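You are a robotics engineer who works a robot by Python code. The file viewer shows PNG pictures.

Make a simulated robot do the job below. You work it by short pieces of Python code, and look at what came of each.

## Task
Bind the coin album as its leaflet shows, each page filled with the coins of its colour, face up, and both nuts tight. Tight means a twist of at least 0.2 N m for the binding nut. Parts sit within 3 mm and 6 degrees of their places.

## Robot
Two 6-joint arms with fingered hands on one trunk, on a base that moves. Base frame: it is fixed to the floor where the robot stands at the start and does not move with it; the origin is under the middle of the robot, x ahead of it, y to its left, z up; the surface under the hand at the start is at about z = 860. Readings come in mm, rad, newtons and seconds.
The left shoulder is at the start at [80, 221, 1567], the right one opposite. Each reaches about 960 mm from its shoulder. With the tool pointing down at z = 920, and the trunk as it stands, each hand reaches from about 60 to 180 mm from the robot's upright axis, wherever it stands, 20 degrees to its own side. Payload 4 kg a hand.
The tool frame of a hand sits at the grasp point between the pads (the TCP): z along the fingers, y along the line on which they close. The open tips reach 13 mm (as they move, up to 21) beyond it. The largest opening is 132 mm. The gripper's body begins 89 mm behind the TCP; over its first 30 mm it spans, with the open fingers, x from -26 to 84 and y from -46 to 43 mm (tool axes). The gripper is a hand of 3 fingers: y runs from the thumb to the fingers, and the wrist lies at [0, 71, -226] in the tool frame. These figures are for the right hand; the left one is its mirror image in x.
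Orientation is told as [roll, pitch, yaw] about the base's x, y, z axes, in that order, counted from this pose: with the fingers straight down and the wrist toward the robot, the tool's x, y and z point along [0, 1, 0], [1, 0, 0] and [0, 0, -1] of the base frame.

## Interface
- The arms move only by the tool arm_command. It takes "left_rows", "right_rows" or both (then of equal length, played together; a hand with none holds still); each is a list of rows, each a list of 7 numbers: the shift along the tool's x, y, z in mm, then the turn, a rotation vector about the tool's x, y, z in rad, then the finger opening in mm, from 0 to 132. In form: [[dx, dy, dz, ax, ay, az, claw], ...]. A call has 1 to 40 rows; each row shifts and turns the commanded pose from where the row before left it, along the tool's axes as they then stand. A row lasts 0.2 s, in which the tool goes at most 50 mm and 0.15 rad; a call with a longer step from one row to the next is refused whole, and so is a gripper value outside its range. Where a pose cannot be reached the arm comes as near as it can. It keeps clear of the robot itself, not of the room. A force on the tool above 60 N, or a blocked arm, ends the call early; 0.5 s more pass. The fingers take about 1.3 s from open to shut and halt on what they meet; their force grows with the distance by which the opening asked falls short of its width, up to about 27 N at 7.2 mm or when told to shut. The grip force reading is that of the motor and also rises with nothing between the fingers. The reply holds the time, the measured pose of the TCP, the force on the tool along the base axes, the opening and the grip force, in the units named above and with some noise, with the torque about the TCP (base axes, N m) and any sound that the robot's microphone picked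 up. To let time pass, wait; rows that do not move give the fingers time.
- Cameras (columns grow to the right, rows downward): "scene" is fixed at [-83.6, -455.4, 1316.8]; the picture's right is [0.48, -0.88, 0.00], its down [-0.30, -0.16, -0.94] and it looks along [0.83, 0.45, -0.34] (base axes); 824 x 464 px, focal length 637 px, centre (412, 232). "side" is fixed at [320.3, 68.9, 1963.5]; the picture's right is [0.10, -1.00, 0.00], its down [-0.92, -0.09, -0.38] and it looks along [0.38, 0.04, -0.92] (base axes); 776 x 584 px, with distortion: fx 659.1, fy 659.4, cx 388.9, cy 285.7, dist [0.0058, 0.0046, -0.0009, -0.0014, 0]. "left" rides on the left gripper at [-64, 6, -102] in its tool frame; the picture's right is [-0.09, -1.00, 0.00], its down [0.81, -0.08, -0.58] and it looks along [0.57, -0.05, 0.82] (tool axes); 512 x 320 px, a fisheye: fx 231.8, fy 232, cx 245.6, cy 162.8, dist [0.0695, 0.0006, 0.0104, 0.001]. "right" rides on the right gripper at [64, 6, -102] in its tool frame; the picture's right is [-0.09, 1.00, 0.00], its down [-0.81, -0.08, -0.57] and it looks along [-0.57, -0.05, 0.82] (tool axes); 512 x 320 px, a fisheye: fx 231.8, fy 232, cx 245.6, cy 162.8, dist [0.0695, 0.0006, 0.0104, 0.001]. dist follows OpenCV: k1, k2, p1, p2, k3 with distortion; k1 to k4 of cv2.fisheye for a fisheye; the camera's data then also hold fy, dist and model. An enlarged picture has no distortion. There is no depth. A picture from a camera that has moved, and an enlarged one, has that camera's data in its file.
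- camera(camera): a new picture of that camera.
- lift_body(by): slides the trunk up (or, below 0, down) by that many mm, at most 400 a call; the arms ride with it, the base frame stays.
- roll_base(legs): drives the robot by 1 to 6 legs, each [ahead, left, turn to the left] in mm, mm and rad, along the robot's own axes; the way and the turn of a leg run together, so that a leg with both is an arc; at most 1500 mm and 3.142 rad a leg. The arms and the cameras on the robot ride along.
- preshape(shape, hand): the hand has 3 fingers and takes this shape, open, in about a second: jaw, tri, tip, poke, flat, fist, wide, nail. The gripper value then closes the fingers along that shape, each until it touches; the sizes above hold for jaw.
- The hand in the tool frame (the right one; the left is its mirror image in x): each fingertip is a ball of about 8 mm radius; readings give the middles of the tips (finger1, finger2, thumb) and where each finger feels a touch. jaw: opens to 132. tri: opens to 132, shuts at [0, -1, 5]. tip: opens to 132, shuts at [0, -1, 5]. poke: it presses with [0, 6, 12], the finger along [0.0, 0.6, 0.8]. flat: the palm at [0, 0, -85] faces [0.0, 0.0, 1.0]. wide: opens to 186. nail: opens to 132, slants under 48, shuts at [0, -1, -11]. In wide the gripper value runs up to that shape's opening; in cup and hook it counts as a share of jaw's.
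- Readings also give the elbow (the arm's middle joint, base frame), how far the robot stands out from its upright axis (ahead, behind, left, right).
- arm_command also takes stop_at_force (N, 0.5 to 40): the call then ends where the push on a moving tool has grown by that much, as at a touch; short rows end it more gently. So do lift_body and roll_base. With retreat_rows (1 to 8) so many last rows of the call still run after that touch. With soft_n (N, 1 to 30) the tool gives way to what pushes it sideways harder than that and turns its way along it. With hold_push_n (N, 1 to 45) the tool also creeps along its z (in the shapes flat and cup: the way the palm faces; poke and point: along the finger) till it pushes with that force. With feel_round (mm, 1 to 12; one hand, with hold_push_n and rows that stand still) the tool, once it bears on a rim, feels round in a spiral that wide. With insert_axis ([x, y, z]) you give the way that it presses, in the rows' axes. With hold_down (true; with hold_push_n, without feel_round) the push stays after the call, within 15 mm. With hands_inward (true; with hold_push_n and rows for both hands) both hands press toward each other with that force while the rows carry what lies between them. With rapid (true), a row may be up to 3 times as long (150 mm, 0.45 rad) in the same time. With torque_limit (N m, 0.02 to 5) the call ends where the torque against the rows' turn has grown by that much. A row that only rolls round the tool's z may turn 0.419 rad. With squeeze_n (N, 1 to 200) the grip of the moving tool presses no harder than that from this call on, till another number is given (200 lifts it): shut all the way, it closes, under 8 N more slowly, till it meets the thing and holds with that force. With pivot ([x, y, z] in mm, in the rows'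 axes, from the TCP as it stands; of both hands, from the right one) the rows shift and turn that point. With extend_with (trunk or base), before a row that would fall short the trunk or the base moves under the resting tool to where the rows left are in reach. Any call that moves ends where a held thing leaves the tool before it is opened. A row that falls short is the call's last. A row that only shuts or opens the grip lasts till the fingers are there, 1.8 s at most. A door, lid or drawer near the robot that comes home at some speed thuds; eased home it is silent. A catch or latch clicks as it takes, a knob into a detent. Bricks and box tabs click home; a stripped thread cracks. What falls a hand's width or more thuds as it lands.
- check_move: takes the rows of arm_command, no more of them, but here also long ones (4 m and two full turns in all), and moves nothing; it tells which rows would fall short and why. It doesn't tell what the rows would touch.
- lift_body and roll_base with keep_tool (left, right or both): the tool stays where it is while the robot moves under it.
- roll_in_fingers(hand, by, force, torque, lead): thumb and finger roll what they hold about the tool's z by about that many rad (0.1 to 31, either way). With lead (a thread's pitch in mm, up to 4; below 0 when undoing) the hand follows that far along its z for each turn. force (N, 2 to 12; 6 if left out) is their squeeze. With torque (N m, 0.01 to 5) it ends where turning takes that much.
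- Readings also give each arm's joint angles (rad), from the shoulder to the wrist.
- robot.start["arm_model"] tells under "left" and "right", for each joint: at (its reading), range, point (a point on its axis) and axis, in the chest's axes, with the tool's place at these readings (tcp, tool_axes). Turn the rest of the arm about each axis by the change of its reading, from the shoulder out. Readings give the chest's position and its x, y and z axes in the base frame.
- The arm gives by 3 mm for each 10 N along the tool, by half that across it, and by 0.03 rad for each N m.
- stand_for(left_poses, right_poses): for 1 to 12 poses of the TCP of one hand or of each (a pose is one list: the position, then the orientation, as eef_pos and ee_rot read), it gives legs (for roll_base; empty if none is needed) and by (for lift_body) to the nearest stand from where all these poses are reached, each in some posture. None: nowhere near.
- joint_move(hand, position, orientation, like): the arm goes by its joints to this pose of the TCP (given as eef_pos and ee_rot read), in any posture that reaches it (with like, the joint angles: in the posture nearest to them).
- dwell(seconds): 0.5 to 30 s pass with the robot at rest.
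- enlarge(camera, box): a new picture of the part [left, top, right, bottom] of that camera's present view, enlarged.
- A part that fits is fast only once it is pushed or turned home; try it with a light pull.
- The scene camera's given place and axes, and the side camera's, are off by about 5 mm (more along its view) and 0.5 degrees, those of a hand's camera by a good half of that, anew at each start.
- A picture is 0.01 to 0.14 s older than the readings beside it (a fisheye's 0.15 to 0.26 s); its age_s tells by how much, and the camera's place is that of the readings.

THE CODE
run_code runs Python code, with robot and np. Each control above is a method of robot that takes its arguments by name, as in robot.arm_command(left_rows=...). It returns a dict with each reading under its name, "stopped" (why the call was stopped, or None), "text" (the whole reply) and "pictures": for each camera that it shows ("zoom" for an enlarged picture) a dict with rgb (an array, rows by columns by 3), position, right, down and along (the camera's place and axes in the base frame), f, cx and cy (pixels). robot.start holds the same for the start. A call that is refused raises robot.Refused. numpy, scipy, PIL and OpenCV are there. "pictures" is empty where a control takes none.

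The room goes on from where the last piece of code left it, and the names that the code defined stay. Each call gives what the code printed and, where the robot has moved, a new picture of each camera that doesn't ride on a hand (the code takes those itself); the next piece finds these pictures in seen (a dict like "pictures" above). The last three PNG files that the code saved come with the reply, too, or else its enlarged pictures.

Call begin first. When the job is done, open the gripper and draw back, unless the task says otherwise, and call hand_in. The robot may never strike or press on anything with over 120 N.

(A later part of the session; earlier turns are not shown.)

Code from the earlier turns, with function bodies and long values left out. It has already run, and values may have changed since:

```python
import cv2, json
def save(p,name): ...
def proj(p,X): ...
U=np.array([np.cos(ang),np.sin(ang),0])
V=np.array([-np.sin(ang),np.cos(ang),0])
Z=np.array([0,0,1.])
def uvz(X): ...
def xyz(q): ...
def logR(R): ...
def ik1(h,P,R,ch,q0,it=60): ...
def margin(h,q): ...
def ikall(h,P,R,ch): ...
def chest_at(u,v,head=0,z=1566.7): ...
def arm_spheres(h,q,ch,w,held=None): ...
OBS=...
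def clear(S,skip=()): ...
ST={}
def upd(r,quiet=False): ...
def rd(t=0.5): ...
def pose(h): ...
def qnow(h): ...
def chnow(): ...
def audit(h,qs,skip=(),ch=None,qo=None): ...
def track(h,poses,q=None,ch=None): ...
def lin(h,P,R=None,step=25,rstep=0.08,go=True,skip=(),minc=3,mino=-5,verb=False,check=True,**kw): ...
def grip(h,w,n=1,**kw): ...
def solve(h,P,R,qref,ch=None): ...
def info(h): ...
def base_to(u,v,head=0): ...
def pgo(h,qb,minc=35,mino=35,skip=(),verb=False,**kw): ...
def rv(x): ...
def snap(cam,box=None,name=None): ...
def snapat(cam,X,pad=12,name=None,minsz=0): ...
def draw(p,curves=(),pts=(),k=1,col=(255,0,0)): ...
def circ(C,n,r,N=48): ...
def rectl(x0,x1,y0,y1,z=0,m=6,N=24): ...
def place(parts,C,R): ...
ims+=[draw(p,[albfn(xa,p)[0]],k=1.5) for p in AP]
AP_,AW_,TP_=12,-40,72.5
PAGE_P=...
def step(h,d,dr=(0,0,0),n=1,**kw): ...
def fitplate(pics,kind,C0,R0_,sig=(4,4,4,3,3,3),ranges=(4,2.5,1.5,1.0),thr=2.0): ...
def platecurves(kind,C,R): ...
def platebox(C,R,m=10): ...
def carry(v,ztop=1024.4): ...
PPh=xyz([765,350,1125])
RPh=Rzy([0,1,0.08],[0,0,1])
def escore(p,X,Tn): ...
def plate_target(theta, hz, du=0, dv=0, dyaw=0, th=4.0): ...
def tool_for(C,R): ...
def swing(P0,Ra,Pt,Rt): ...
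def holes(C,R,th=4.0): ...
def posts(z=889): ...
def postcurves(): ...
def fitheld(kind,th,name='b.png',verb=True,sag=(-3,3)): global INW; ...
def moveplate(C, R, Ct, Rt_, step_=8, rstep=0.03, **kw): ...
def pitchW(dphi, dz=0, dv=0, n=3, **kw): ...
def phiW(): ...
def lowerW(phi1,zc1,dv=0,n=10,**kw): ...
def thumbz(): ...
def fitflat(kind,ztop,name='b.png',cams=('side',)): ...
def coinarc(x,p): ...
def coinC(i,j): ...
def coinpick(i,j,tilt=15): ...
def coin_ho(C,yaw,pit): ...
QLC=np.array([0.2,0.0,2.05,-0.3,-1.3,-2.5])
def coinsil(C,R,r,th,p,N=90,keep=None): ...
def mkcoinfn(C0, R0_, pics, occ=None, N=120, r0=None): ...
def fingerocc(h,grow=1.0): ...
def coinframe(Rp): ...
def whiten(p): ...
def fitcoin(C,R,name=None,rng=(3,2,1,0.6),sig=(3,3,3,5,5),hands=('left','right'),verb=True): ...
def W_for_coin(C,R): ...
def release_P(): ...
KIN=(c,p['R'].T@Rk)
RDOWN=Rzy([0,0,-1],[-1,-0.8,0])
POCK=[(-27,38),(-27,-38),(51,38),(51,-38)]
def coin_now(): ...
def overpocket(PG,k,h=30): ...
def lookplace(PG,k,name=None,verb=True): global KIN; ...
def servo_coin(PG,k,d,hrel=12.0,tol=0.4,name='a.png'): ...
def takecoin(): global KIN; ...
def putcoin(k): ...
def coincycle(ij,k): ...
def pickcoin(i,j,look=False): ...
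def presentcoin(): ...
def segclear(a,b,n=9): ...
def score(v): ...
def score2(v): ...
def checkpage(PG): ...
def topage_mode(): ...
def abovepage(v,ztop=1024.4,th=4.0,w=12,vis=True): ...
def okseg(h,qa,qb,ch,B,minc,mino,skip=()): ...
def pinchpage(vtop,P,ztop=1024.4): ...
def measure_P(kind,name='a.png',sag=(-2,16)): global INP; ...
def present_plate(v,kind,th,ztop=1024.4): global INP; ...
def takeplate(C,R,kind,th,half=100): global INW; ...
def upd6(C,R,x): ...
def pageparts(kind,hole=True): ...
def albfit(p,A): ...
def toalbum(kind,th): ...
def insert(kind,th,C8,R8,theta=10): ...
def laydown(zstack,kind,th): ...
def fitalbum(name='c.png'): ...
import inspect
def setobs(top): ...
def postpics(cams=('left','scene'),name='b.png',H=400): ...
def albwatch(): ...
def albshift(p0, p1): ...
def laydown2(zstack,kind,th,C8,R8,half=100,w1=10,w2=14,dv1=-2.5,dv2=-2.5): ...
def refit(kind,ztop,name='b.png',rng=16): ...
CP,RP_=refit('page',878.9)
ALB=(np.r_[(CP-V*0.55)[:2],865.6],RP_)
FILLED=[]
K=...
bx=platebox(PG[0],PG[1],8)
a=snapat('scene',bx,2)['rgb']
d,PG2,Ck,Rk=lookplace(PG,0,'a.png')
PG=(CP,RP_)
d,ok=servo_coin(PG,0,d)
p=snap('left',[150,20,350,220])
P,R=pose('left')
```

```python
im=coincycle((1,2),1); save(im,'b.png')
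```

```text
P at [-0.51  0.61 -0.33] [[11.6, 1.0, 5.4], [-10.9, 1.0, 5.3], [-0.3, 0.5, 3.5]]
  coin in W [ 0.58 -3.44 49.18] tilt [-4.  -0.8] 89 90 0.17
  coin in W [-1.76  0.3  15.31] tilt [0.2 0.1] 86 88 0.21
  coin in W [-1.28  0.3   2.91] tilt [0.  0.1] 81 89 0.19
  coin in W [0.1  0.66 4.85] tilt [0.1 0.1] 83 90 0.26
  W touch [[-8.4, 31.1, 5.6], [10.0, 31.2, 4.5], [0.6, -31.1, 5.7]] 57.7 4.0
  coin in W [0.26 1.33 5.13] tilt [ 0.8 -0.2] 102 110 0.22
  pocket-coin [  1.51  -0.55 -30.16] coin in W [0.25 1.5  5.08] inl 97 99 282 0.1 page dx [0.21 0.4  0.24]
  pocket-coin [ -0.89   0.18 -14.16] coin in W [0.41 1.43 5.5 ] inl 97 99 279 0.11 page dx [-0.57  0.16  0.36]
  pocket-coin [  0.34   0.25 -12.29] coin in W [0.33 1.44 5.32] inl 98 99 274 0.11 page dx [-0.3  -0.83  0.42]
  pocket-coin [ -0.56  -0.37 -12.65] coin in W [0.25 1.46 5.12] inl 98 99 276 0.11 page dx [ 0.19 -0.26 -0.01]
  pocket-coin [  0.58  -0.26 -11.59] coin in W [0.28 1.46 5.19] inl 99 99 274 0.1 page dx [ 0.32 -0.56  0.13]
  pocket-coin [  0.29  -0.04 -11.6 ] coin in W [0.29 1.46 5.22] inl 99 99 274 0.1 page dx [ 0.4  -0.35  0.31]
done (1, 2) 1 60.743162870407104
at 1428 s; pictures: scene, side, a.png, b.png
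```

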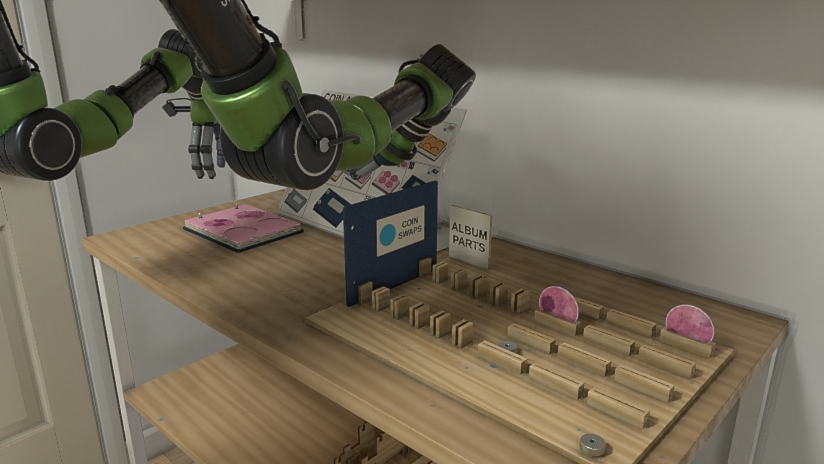

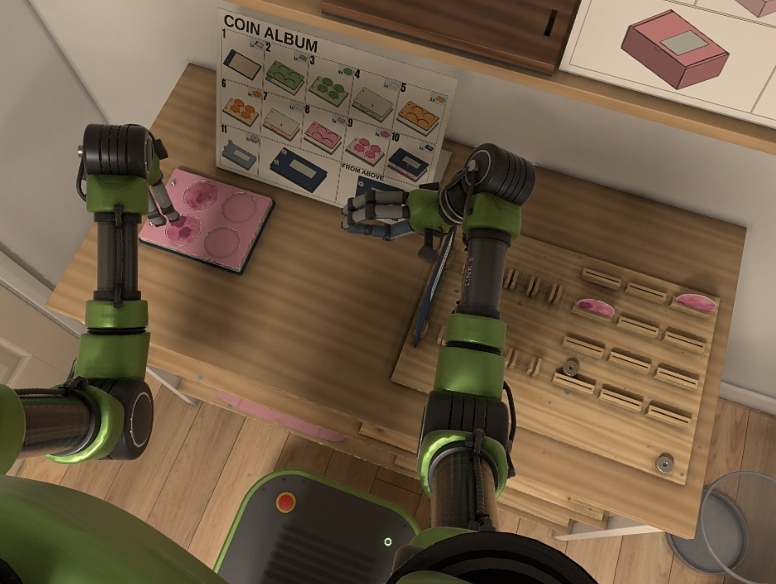

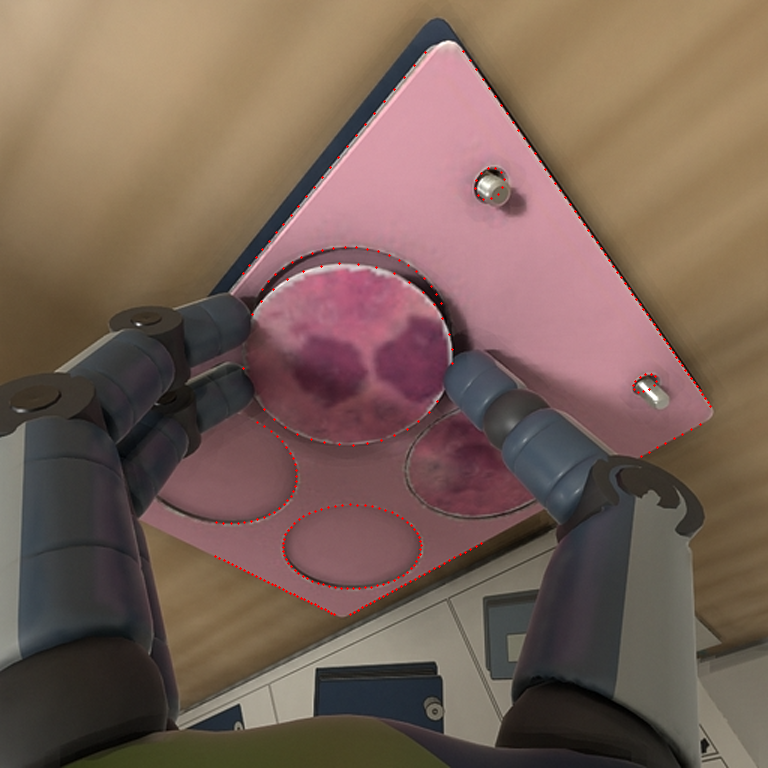

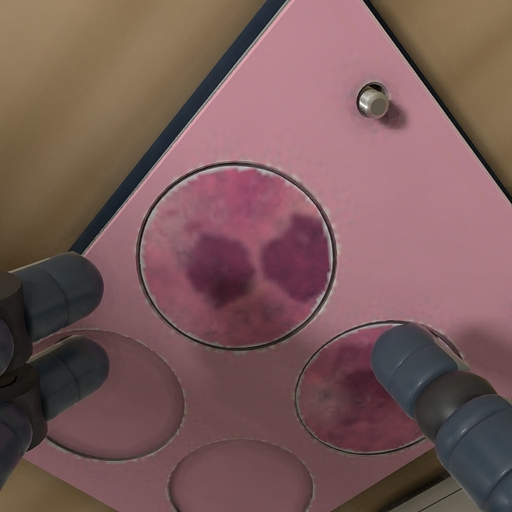

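```python
im=coincycle((2,0),2); save(im,'b.png')
```

```text
P at [0.5  0.7  1.87] [[12.9, 2.1, 4.2], [-11.2, 1.7, 3.7], [-0.2, -0.1, 3.1]]
  coin in W [-1.59  0.59 48.6 ] tilt [-3.1  0.7] 88 89 0.28
  coin in W [-0.54  0.34 15.28] tilt [-0.3 -0.2] 86 89 0.31
  coin in W [-1.07 -0.43  4.17] tilt [-0.1  0.1] 80 90 0.39
  coin in W [0.03 0.29 3.77] tilt [0.  0.1] 80 89 0.34
  W touch [[-9.2, 31.0, 4.4], [9.4, 31.0, 5.4], [-0.5, -31.3, 4.2]] 57.9 3.9
  coin in W [0.23 1.16 3.51] tilt [-1.1 -0.3] 97 108 0.27
  pocket-coin [ -0.14   2.35 -29.23] coin in W [0.29 1.31 3.73] inl 97 99 131 0.21 page dx [-0.01 -0.58  0.19]
  pocket-coin [ -0.45  -0.58 -15.56] coin in W [0.3  1.32 3.66] inl 97 100 125 0.19 page dx [ 0.29  0.11 -0.18]
  pocket-coin [  0.59  -0.12 -11.42] coin in W [0.31 1.33 3.66] inl 97 100 118 0.19 page dx [0.21 0.   0.01]
  pocket-coin [  0.19   0.17 -11.52] coin in W [0.34 1.33 3.72] inl 97 100 118 0.19 page dx [ 0.14  0.12 -0.23]
done (2, 0) 2 65.90312886238098
at 1476 s; pictures: scene, side, a.png, b.png
```

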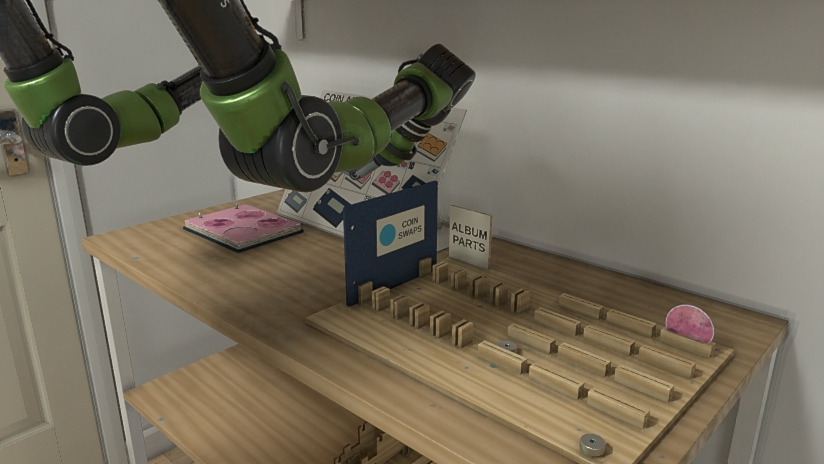

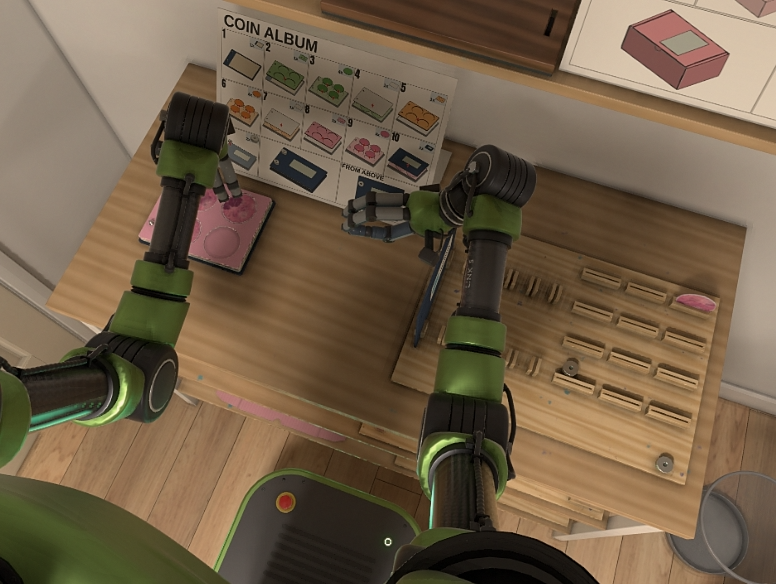

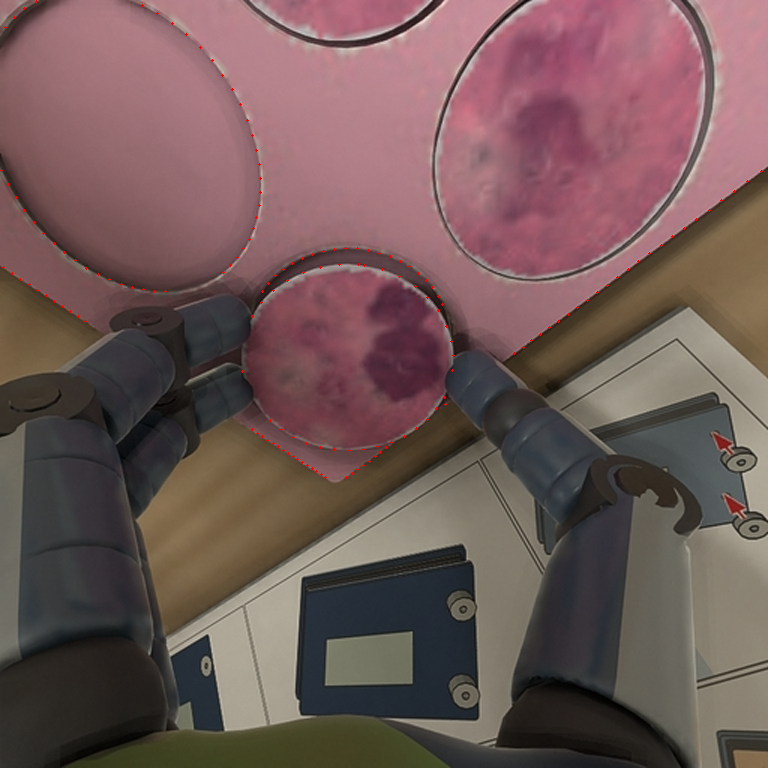

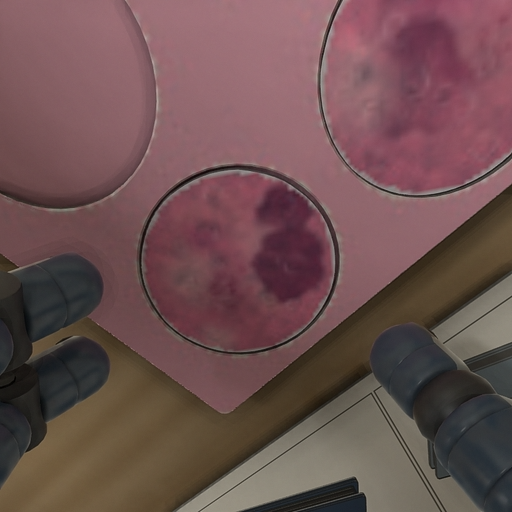

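```python
P,R=coinpick(3,2); print(uvz(P))
for dz in (0,24,70,84):
    q=solve('right',P+Z*dz,R,[0.55,0.3,1.4,-2.55,1.2,-0.5]); print(dz,np.round(q,2),margin('right',q),audit('right',[q],skip=('coins',)))
K=coinC(3,2); 
ims=[]
for cam in ('scene','side'):
    p=snapat(cam,circ(K,U,40),2); ims.append(draw(p,[circ(K,U,31.5)],k=460/p['rgb'].shape[0])[:459])
save(np.hstack(ims),'a.png')
```

```text
[ 855.3  -216.22  922.23]
Traceback (most recent call last):
  File "code125", line 3, in <module>
    q=solve('right',P+Z*dz,R,[0.55,0.3,1.4,-2.55,1.2,-0.5]); print(dz,np.round(q,2),margin('right',q),audit('right',[q],skip=('coins',)))
AssertionError: no ik
at 1476 s; pictures: none, as the robot has not moved
```

```python
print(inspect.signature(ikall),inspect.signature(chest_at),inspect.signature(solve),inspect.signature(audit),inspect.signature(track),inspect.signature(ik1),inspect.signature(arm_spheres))
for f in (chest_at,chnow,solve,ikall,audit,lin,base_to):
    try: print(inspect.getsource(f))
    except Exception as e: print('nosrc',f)
print(chnow())
K=coinC(3,2); ims=[]
for cam in ('scene','side'):
    p=snapat(cam,circ(K,U,40),2); ims.append(draw(p,[circ(K,U,31.5)],k=460/p['rgb'].shape[0])[:459])
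save(np.hstack(ims),'a.png')
```

```text
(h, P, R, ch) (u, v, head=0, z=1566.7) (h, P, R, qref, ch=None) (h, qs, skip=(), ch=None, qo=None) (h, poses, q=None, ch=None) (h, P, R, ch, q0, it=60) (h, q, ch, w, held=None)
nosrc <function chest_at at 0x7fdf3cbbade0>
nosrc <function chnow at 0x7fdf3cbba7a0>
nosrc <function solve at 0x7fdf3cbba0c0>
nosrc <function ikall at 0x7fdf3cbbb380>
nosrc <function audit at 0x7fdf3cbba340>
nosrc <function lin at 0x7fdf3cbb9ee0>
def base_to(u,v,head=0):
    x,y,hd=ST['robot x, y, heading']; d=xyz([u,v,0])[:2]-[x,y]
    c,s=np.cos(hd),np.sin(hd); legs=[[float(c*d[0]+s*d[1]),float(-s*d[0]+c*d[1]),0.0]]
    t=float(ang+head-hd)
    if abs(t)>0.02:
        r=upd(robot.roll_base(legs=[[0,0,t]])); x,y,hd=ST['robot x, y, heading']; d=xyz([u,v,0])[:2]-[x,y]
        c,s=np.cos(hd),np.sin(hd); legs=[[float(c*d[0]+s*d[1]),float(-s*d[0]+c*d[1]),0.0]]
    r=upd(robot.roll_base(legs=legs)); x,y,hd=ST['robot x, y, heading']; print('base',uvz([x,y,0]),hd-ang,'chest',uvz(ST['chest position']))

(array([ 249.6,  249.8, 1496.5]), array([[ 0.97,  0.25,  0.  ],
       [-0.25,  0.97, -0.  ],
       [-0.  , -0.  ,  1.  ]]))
at 1476 s; pictures: a.png
```

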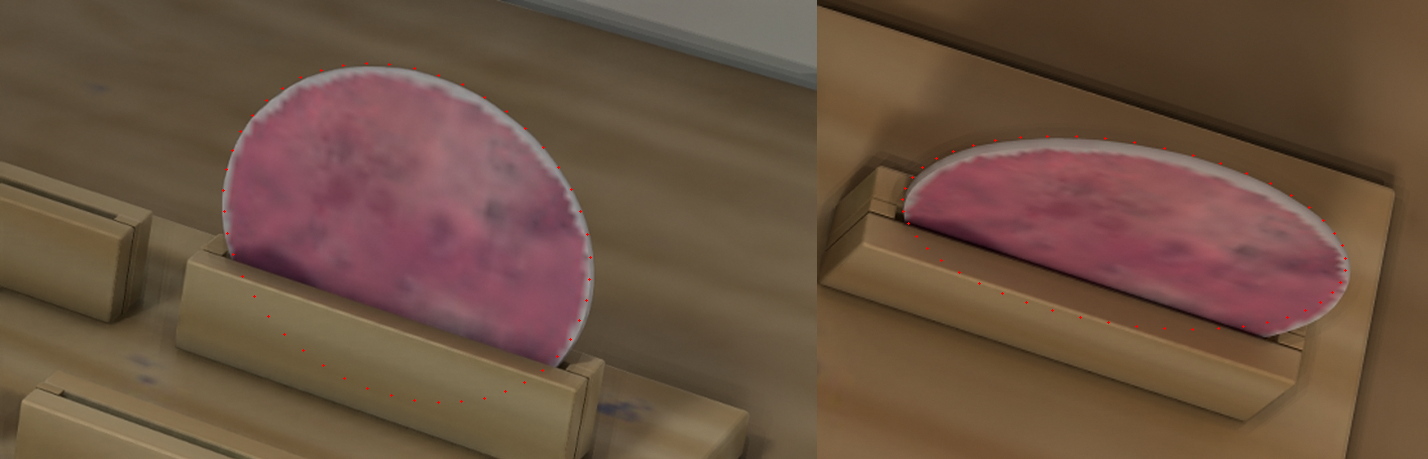

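```python
c0,Rc0=chnow()
for zc in (1496.5,1450,1400):
  for tilt in (15,8,0,-8):
    P,R=coinpick(3,2,tilt); out=[]
    for dz in (0,84):
        ch=(np.r_[c0[:2],zc],Rc0)
        try:
            q=solve('right',P+Z*dz,R,[0.55,0.3,1.4,-2.55,1.2,-0.5],ch); a=audit('right',[q],skip=('coins',),ch=ch); out.append((np.round(q,2).tolist(),a['margin'],a['room'][:2]))
        except AssertionError: out.append(None)
    print(zc,tilt,out)
```

```text
1496.5 15 [None, ([0.59, 0.81, 0.74, -2.52, 1.12, -0.65], 0.34, (45.7, 'shelf'))]
1496.5 8 [([0.55, 0.85, 0.44, -2.52, 0.82, -0.83], 0.35, (34.2, 'tray')), ([0.55, 0.74, 0.9, -2.64, 1.12, -0.6], 0.22, (40.5, 'shelf'))]
1496.5 0 [([0.5, 0.72, 0.7, -2.71, 0.83, -0.7], 0.16, (36.0, 'tray')), ([0.5, 0.67, 1.03, -2.78, 1.09, -0.57], 0.08, (38.4, 'shelf'))]
1496.5 -8 [([0.45, 0.64, 0.83, -2.88, 0.8, -0.62], -0.02, (34.2, 'tray')), ([0.45, 0.61, 1.12, -2.93, 1.05, -0.54], -0.06, (40.5, 'shelf'))]
1450 15 [([0.59, 0.86, 0.53, -2.47, 1.0, -0.76], 0.39, (32.3, 'tray')), ([0.59, 0.8, 0.9, -2.56, 1.24, -0.56], 0.31, (45.7, 'shelf'))]
1450 8 [([0.55, 0.76, 0.76, -2.61, 1.01, -0.67], 0.25, (34.2, 'tray')), ([0.55, 0.74, 1.03, -2.67, 1.23, -0.54], 0.19, (40.5, 'shelf'))]
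1450 0 [([0.5, 0.68, 0.91, -2.76, 0.99, -0.62], 0.1, (36.0, 'tray')), ([0.5, 0.68, 1.14, -2.8, 1.21, -0.52], 0.06, (38.4, 'shelf'))]
1450 -8 [([0.45, 0.61, 1.01, -2.91, 0.95, -0.57], -0.05, (34.2, 'tray')), ([0.45, 0.63, 1.22, -2.94, 1.17, -0.52], -0.08, (40.5, 'shelf'))]
1400 15 [([0.59, 0.81, 0.79, -2.53, 1.16, -0.62], 0.33, (32.3, 'tray')), ([0.59, 0.82, 1.01, -2.58, 1.35, -0.48], 0.29, (45.7, 'shelf'))]
1400 8 [([0.55, 0.74, 0.94, -2.65, 1.15, -0.58], 0.21, (34.2, 'tray')), ([0.55, 0.77, 1.13, -2.69, 1.34, -0.48], 0.18, (40.5, 'shelf'))]
1400 0 [([0.5, 0.67, 1.06, -2.79, 1.12, -0.56], 0.07, (36.0, 'tray')), ([0.5, 0.72, 1.23, -2.82, 1.33, -0.48], 0.05, (38.4, 'shelf'))]
1400 -8 [([0.45, 0.62, 1.15, -2.93, 1.09, -0.54], -0.07, (34.2, 'tray')), ([0.45, 0.67, 1.31, -2.95, 1.29, -0.49], -0.08, (40.5, 'shelf'))]
at 1476 s; pictures: none, as the robot has not moved
```

```python
coinpick.__defaults__=(5,)
im=coincycle((3,2),3); save(im,'c.png')
coinpick.__defaults__=(15,)
P,R=pose('right'); lin('right',P+xyz([-50,0,-10]),minc=0); rd()
checkpage(PG)
```

```text
P at [ 0.68 -2.06  1.09] [[12.7, 1.8, 4.5], [-10.8, 1.3, 5.6], [0.2, 0.0, 3.3]]
  coin in W [ 1.84 -1.82 48.56] tilt [-2.9 -0.7] 88 90 0.29
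  coin in W [-0.66 -0.53 14.35] tilt [-0.7  0.1] 87 89 0.34
  coin in W [-1.16  1.21  5.02] tilt [ 0.1 -0.1] 80 91 0.37
  coin in W [-0.34  0.03  4.03] tilt [ 0.1 -0. ] 83 90 0.37
  W touch [[-9.1, 31.7, 5.0], [9.6, 30.8, 5.1], [0.7, -30.8, 4.3]] 58.1 4.6
  coin in W [-0.01  0.82  3.95] tilt [-0.1  1.1] 103 111 0.25
  pocket-coin [  1.89  -0.22 -30.12] coin in W [-0.05  1.    3.88] inl 98 99 111 0.1 page dx [0.33 0.32 0.25]
  pocket-coin [  0.57   1.29 -13.07] coin in W [0.05 0.97 4.11] inl 97 98 114 0.08 page dx [-0.4   0.42  0.63]
  pocket-coin [ -0.28  -0.64 -12.7 ] coin in W [-0.07  1.01  3.84] inl 98 99 113 0.08 page dx [-0.14 -0.29  1.  ]
  pocket-coin [  0.08   0.47 -11.51] coin in W [0.02 0.99 4.03] inl 98 99 113 0.08 page dx [0.89 0.18 0.81]
  pocket-coin [ -0.17  -0.72 -11.73] coin in W [0.   0.99 3.99] inl 98 99 111 0.07 page dx [0.96 0.2  0.25]
  pocket-coin [  0.28   0.33 -11.86] coin in W [-0.    0.99  4.  ] inl 98 99 112 0.08 page dx [0.14 0.12 0.22]
  pocket-coin [  0.28   0.31 -11.81] coin in W [-0.    0.99  4.  ] inl 98 99 112 0.07 page dx [0.15 0.17 0.26]
  pocket-coin [ -0.67  -0.05 -11.94] coin in W [0.08 0.96 4.18] inl 97 98 110 0.08 page dx [ 0.37 -0.2   0.65]
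done (3, 2) 3 72.351398229599
at 1532 s; pictures: scene, side, c.png, a.png, b.png
```

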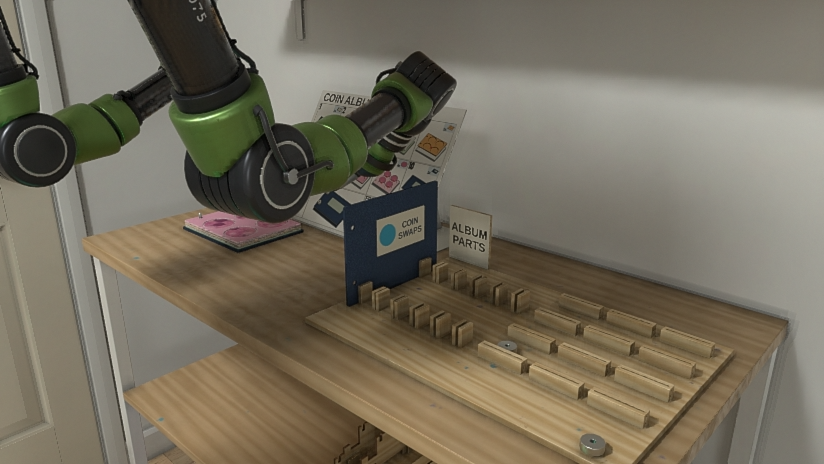

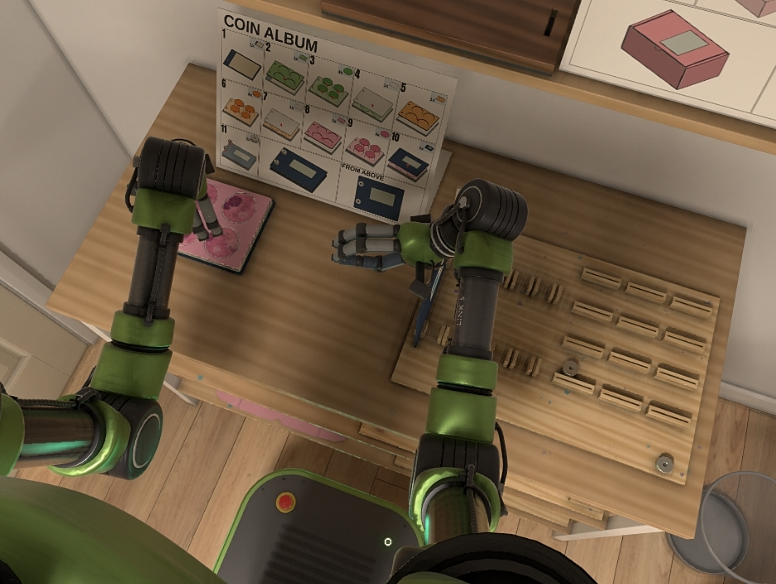

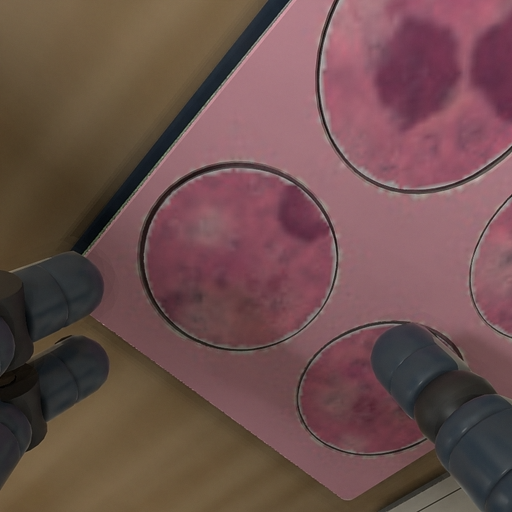

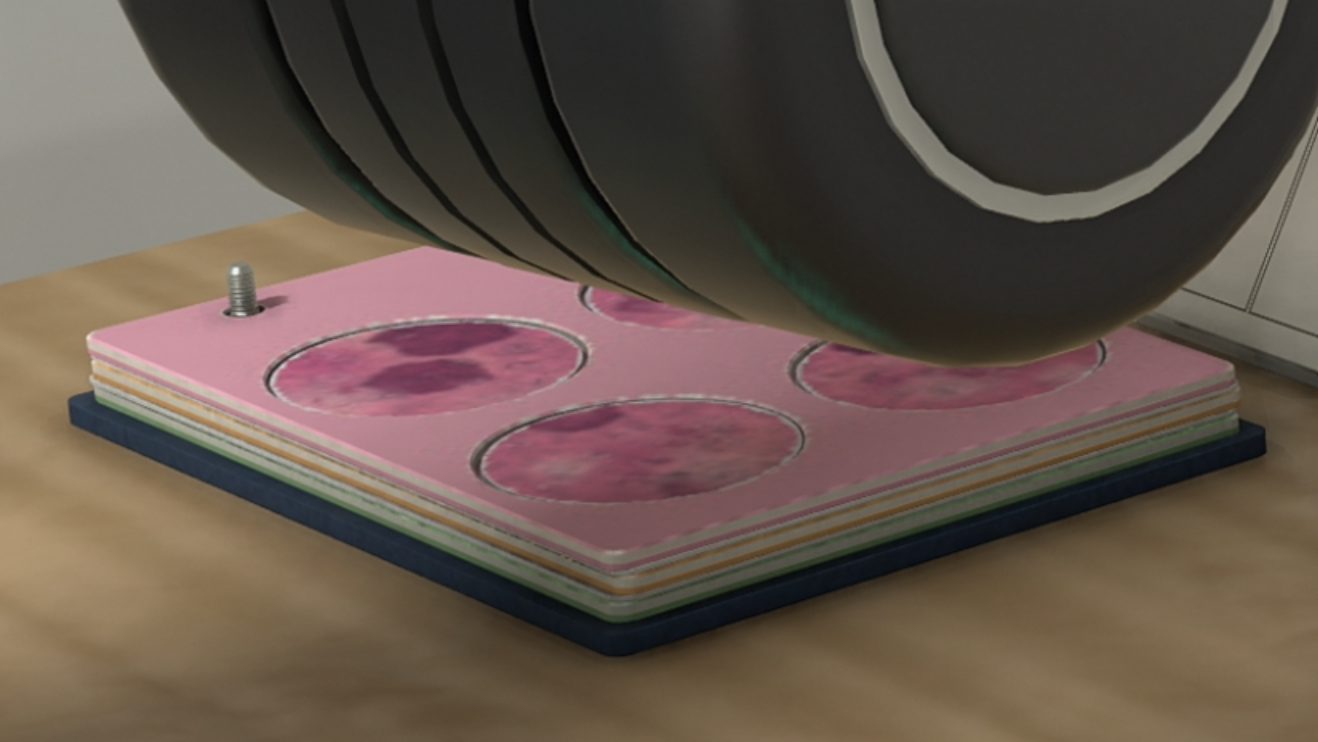

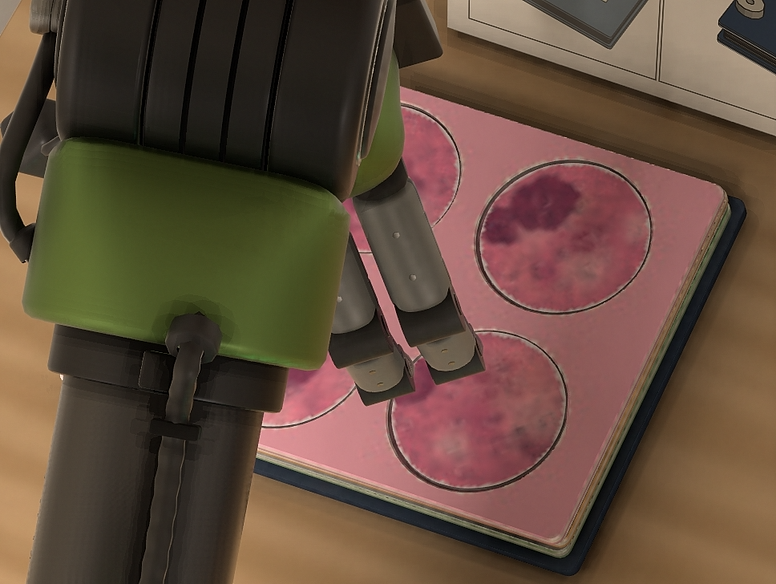

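```python
S=arm_spheres('right',qnow('right'),chnow(),36,None); S2=S.copy(); S2[:,2]+=71; print(clear(S2,())); assert clear(S2,())[0]>20
topage_mode(); rd(); checkpage(PG)
x,P=abovepage(221,1030.4,4.0,w=12); rd(1.0); print(ST['right_mean force'])
```

```text
(55.4, 'shelf', 3)
jgo left 36 {'room': (136.0, 'shelf', 1), 'other': (182.8, (3, 10)), 'body': 35.8, 'margin': 0.41, 'minJ6': 0.9}
jgo right 34 {'room': (27.2, 'pages', 6), 'other': (223.6, (6, 3)), 'body': 105.9, 'margin': 0.13, 'minJ6': 1.67}
[221.12  -0.85] 41 0.08 tcp [ 738.43  221.42 1048.59] tips [207.41 206.86 236.44]
[-0.21, -0.01, 0.01]
at 1554 s; pictures: scene, side, a.png, b.png, c.png
```

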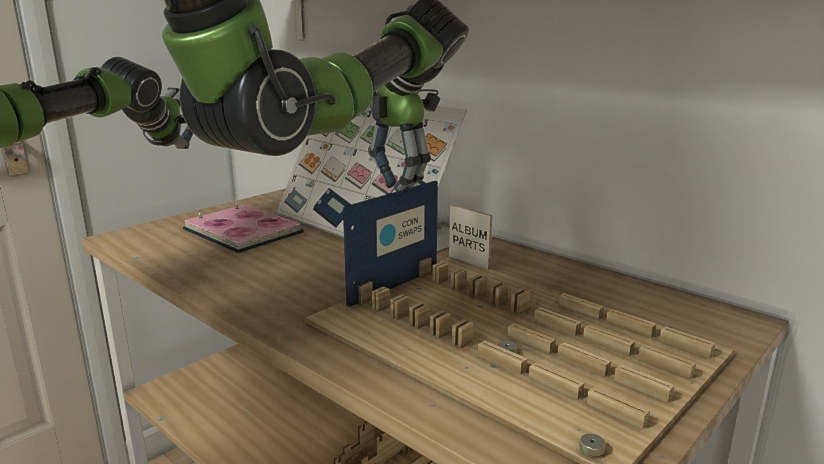

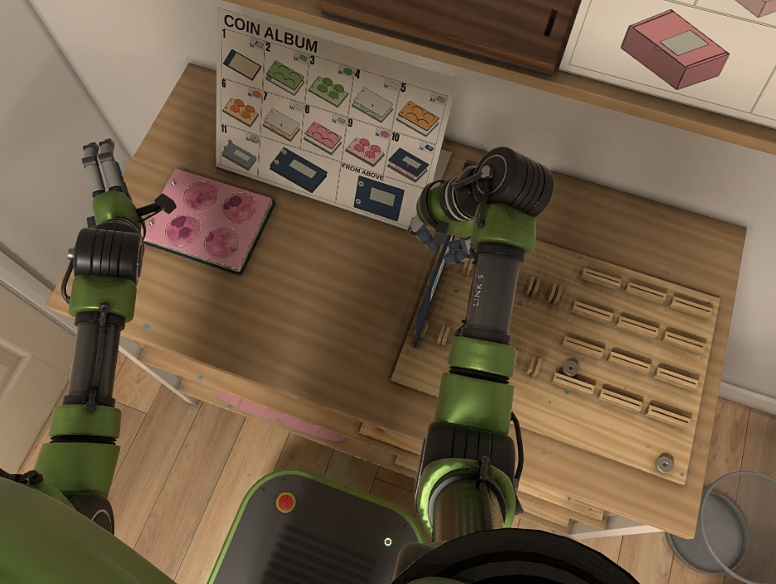

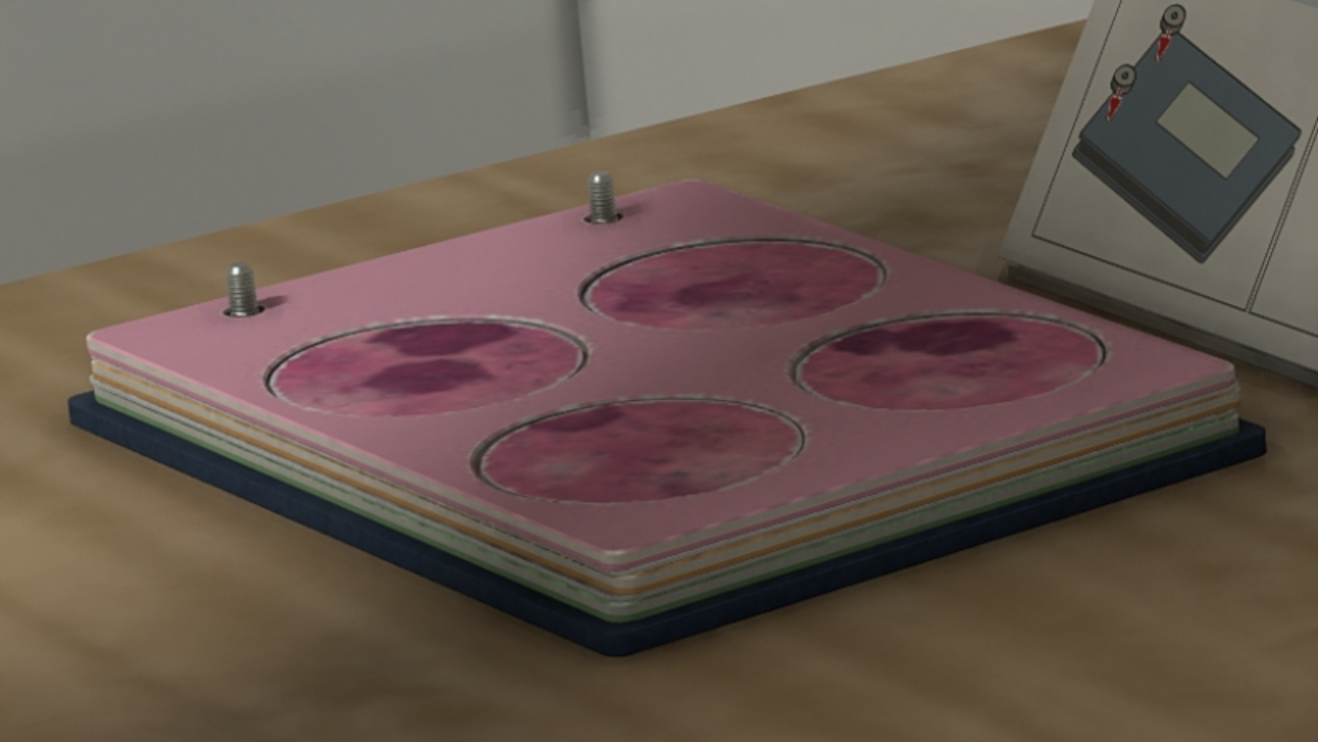

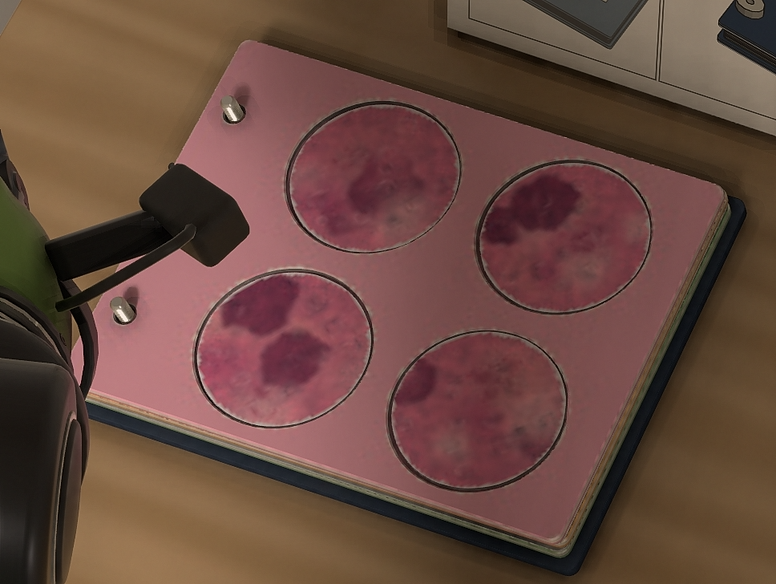

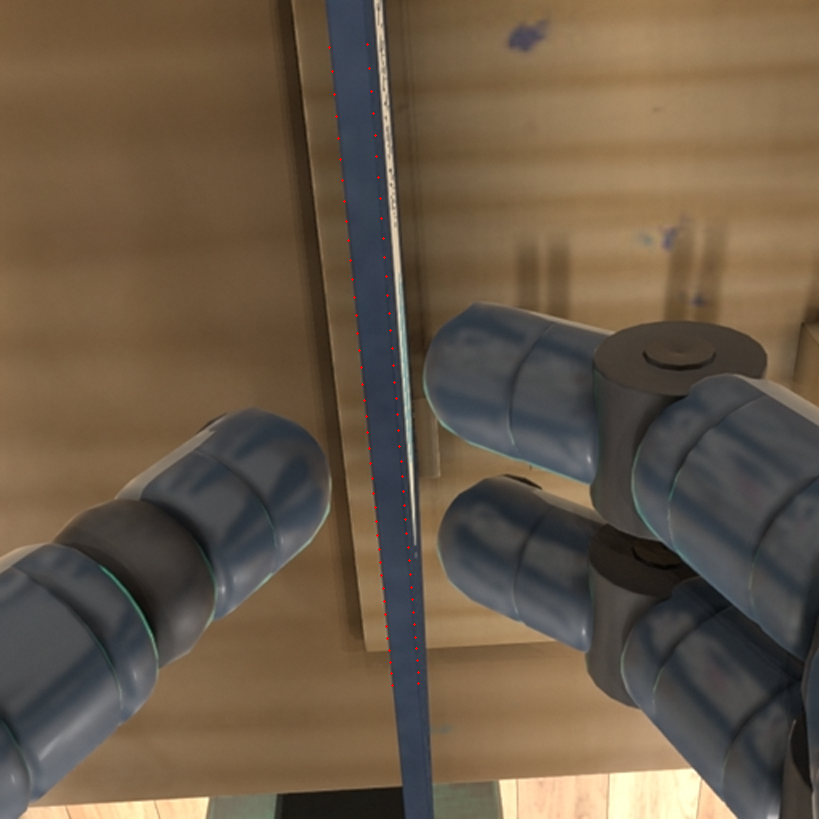

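```python
Rrack=np.array([U,Z,-V]).T   # plate axes: a along +U, t up, normal toward -V
Cc=xyz([726.5,219.1,1030.4-80.6]); LABEL=None
p=snapat('scene',platebox(Cc,Rrack,6),2)
C1,R1,x_,inf=fitplate([p],'cover',Cc,Rrack,sig=(4,4,0.5,1,1,1),ranges=(3,2,1,0.7)); print(uvz(C1),x_,inf['inl'],inf['n'],inf['med'])
# rectified view
aa,tt=np.meshgrid(np.arange(-110,110,0.25),np.arange(88,-88,-0.25)); X=C1+aa.ravel()[:,None]*R1[:,0]+tt.ravel()[:,None]*R1[:,1]
uv=proj(p,X).astype(np.float32); im=cv2.remap(p['rgb'],uv[:,0].reshape(aa.shape),uv[:,1].reshape(aa.shape),cv2.INTER_LINEAR)
im=np.clip(im*1.5,0,255).astype(np.uint8)
for a_,t_ in place(pageparts('cover'),np.zeros(3),np.eye(3))[0][:,:2]: cv2.circle(im,(int((a_+110)*4),int((88-t_)*4)),1,(255,0,0),-1)
save(im,'a.png')
g=im.astype(float); m=(g[...,0]>120)&(g[...,1]>110)&(np.abs(aa)<95)&(np.abs(tt)<70)&(tt>-40)&(aa>-70)
print('label a',np.percentile(aa[m],[0.3,99.7]),'t',np.percentile(tt[m],[0.3,99.7])); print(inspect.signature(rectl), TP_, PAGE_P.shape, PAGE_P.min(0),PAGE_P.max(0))
```

```text
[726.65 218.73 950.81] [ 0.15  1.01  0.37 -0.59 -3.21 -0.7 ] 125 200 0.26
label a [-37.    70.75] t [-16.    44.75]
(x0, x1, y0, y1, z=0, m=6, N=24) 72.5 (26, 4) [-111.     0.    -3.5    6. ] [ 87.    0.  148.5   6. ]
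at 1554 s; pictures: a.png
```

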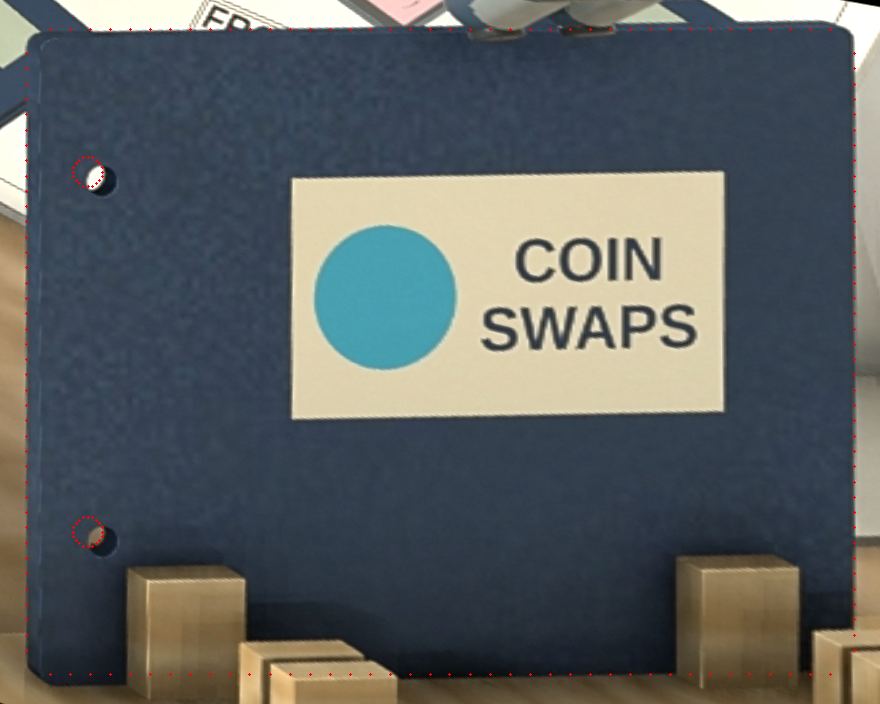

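```python
def rectview(p,C1,R1,s=0.2,gain=1.7):
    aa,tt=np.meshgrid(np.arange(-110,110,s),np.arange(88,-88,-s)); X=C1+aa.ravel()[:,None]*R1[:,0]+tt.ravel()[:,None]*R1[:,1]
    uv=proj(p,X).astype(np.float32); im=cv2.remap(p['rgb'],uv[:,0].reshape(aa.shape),uv[:,1].reshape(aa.shape),cv2.INTER_LINEAR)
    return np.clip(im*gain,0,255).astype(np.uint8),aa,tt
R1=rv(Z*(-0.0085))@Rrack; C1=xyz([727.5,219.2,949.9])
im,aa,tt=rectview(p,C1,R1)
for a_,t_ in place(pageparts('cover'),np.zeros(3),np.eye(3))[0][:,:2]: cv2.circle(im,(int((a_+110)*5),int((88-t_)*5)),1,(255,0,0),-1)
save(im,'a.png')
```

```text
at 1554 s; pictures: a.png
```

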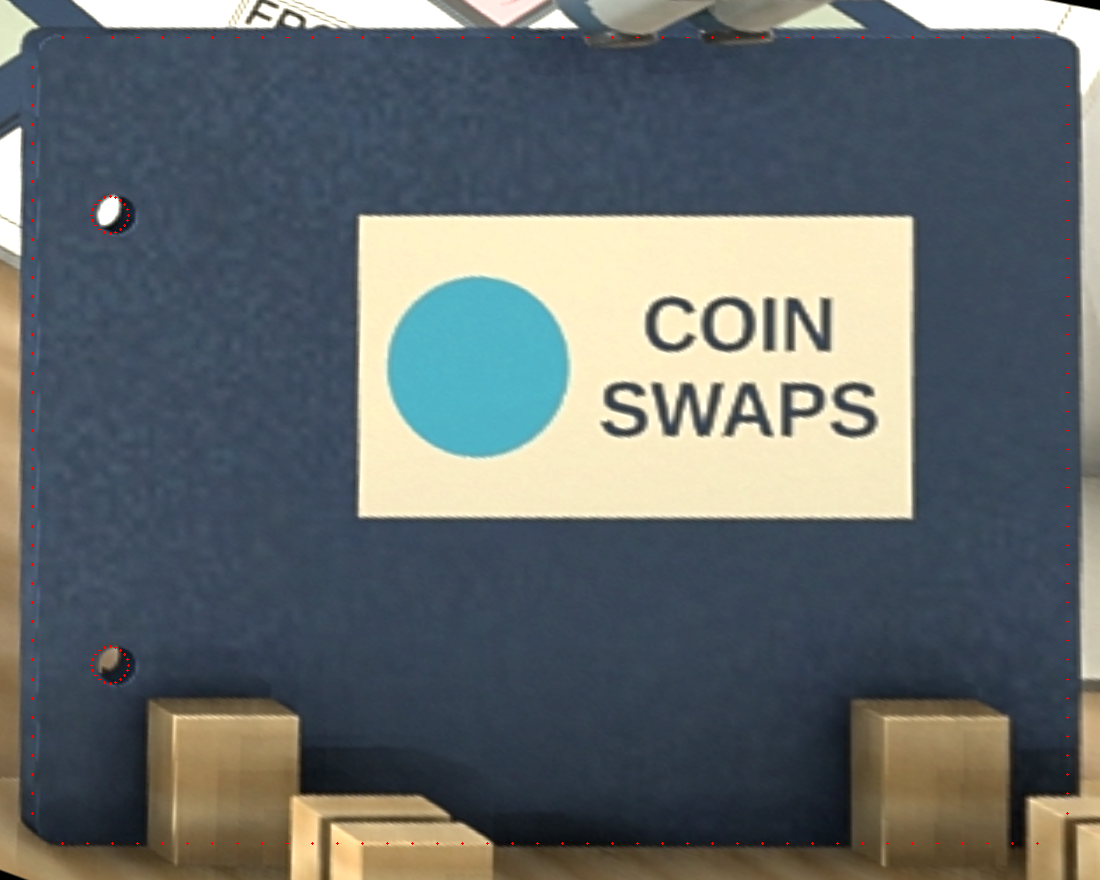

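```python
LABEL=(-39.8,70.4,-15.4,45.0)
rd(2.0); F0=np.array(ST['right_mean force'])
pinchpage(x[0],P,1030.4-4); rd(3.0); print('weight',np.array(ST['right_mean force'])-F0, uvz(pose('right')[0]))
```

```text
right uvz [ 738.19  220.98 1020.5 ] z [ 0.  0. -1.] y [ 0.01 -1.   -0.  ] q [-0.15  0.29  1.48 -2.45  1.63 -1.34] w 1.5 gf 27.2 F [0.04, -0.51, -0.34] [('right_touch', [[11.9, 1.1, 3.8], [-11.4, 1.9, 4.6], [-0.1, -2.3, 3.5]])]
right uvz [ 738.66  219.96 1068.8 ] z [ 0.    0.01 -1.  ] y [ 0.01 -1.   -0.  ] q [-0.14  0.31  1.59 -2.44  1.73 -1.26] w 1.4 gf 27.2 F [0.05, 0.22, -0.84] [('right_touch', [[12.4, 1.4, 4.4], [-10.3, 2.1, 3.7], [-0.5, -1.8, 2.5]])]
weight [ 0.02  0.12 -1.1 ] [ 738.56  219.94 1068.7 ]
at 1566 s; pictures: scene, side, a.png
```

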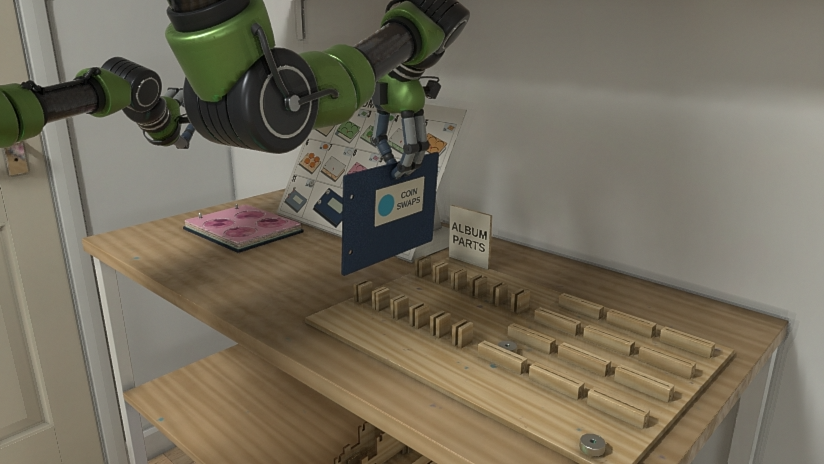

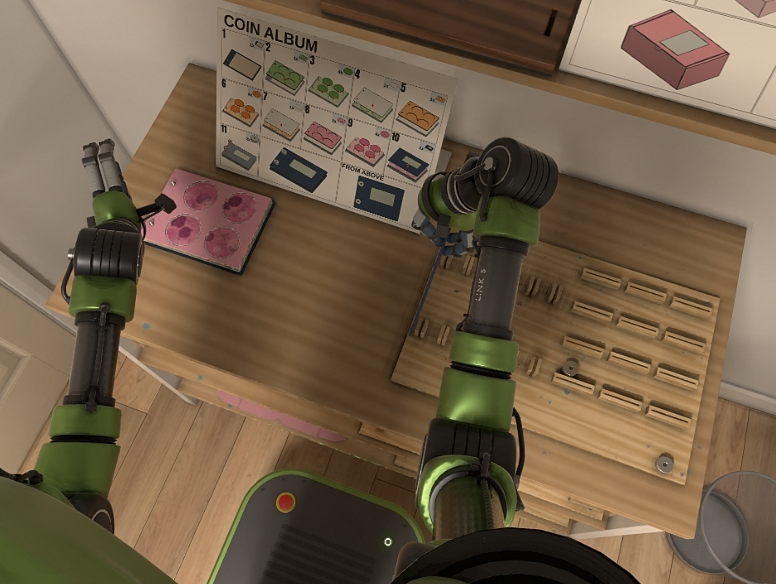

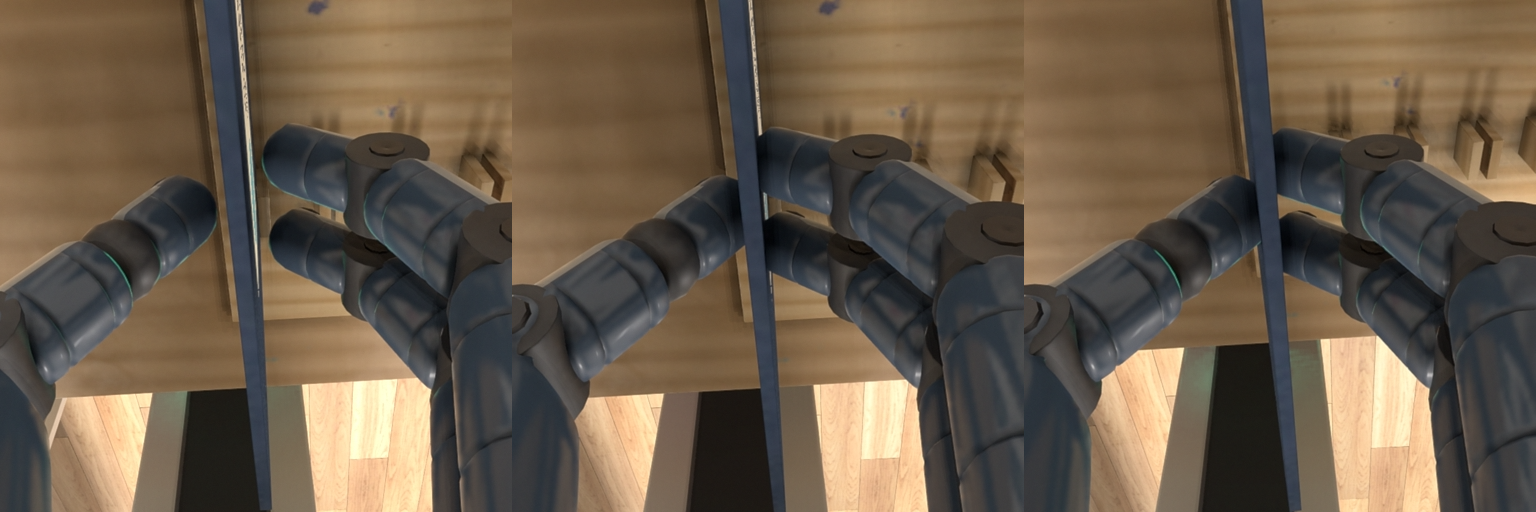

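```python
OBS['pages']=([620,55,860],[828,235,908])
carry(221,1030.4-4)
def lift_stage(t):
    P0,R0_=pose('right'); 
    lin('right',P0+(PPh-P0)*t,rv(logR(RPh@R0_.T)*t)@R0_,step=10,rstep=0.04); rd(); info('right')
lift_stage(0.6); save(snap('right',[100,20,400,300])['rgb'],'b.png')
```

```text
{'room': (25.0, 'sign', 43), 'other': (297.9, (45, 19)), 'body': 101.7, 'margin': 0.26, 'minJ6': 1.63} {'room': (33.8, 'shelf', 37), 'other': (88.5, (24, 3)), 'body': 68.7, 'margin': 0.15, 'minJ6': 1.0}
right uvz [ 693.08  332.39 1194.7 ] z [ 0.07  0.86 -0.5 ] y [-1.    0.09  0.  ] q [-0.19 -0.01  2.05 -2.55  1.    0.64] w 1.2 gf 26.7 F [0.15, -0.17, -0.86] [('right_touch', [[12.0, 2.6, 3.9], [-11.7, 0.9, 4.3], [-0.4, -3.8, 3.9]])]
right uvz [ 735.22  344.37 1153.3 ] z [-0.09  0.98 -0.17] y [-0.57  0.09  0.82] q [-0.11  0.22  1.58 -2.4   1.35  1.26] w 1.2 gf 26.8 F [0.13, 0.12, -0.72] [('right_touch', [[11.9, 2.0, 2.7], [-10.7, 0.9, 4.2], [-0.3, -3.2, 4.1]])]
at 1587 s; pictures: scene, side, b.png
```

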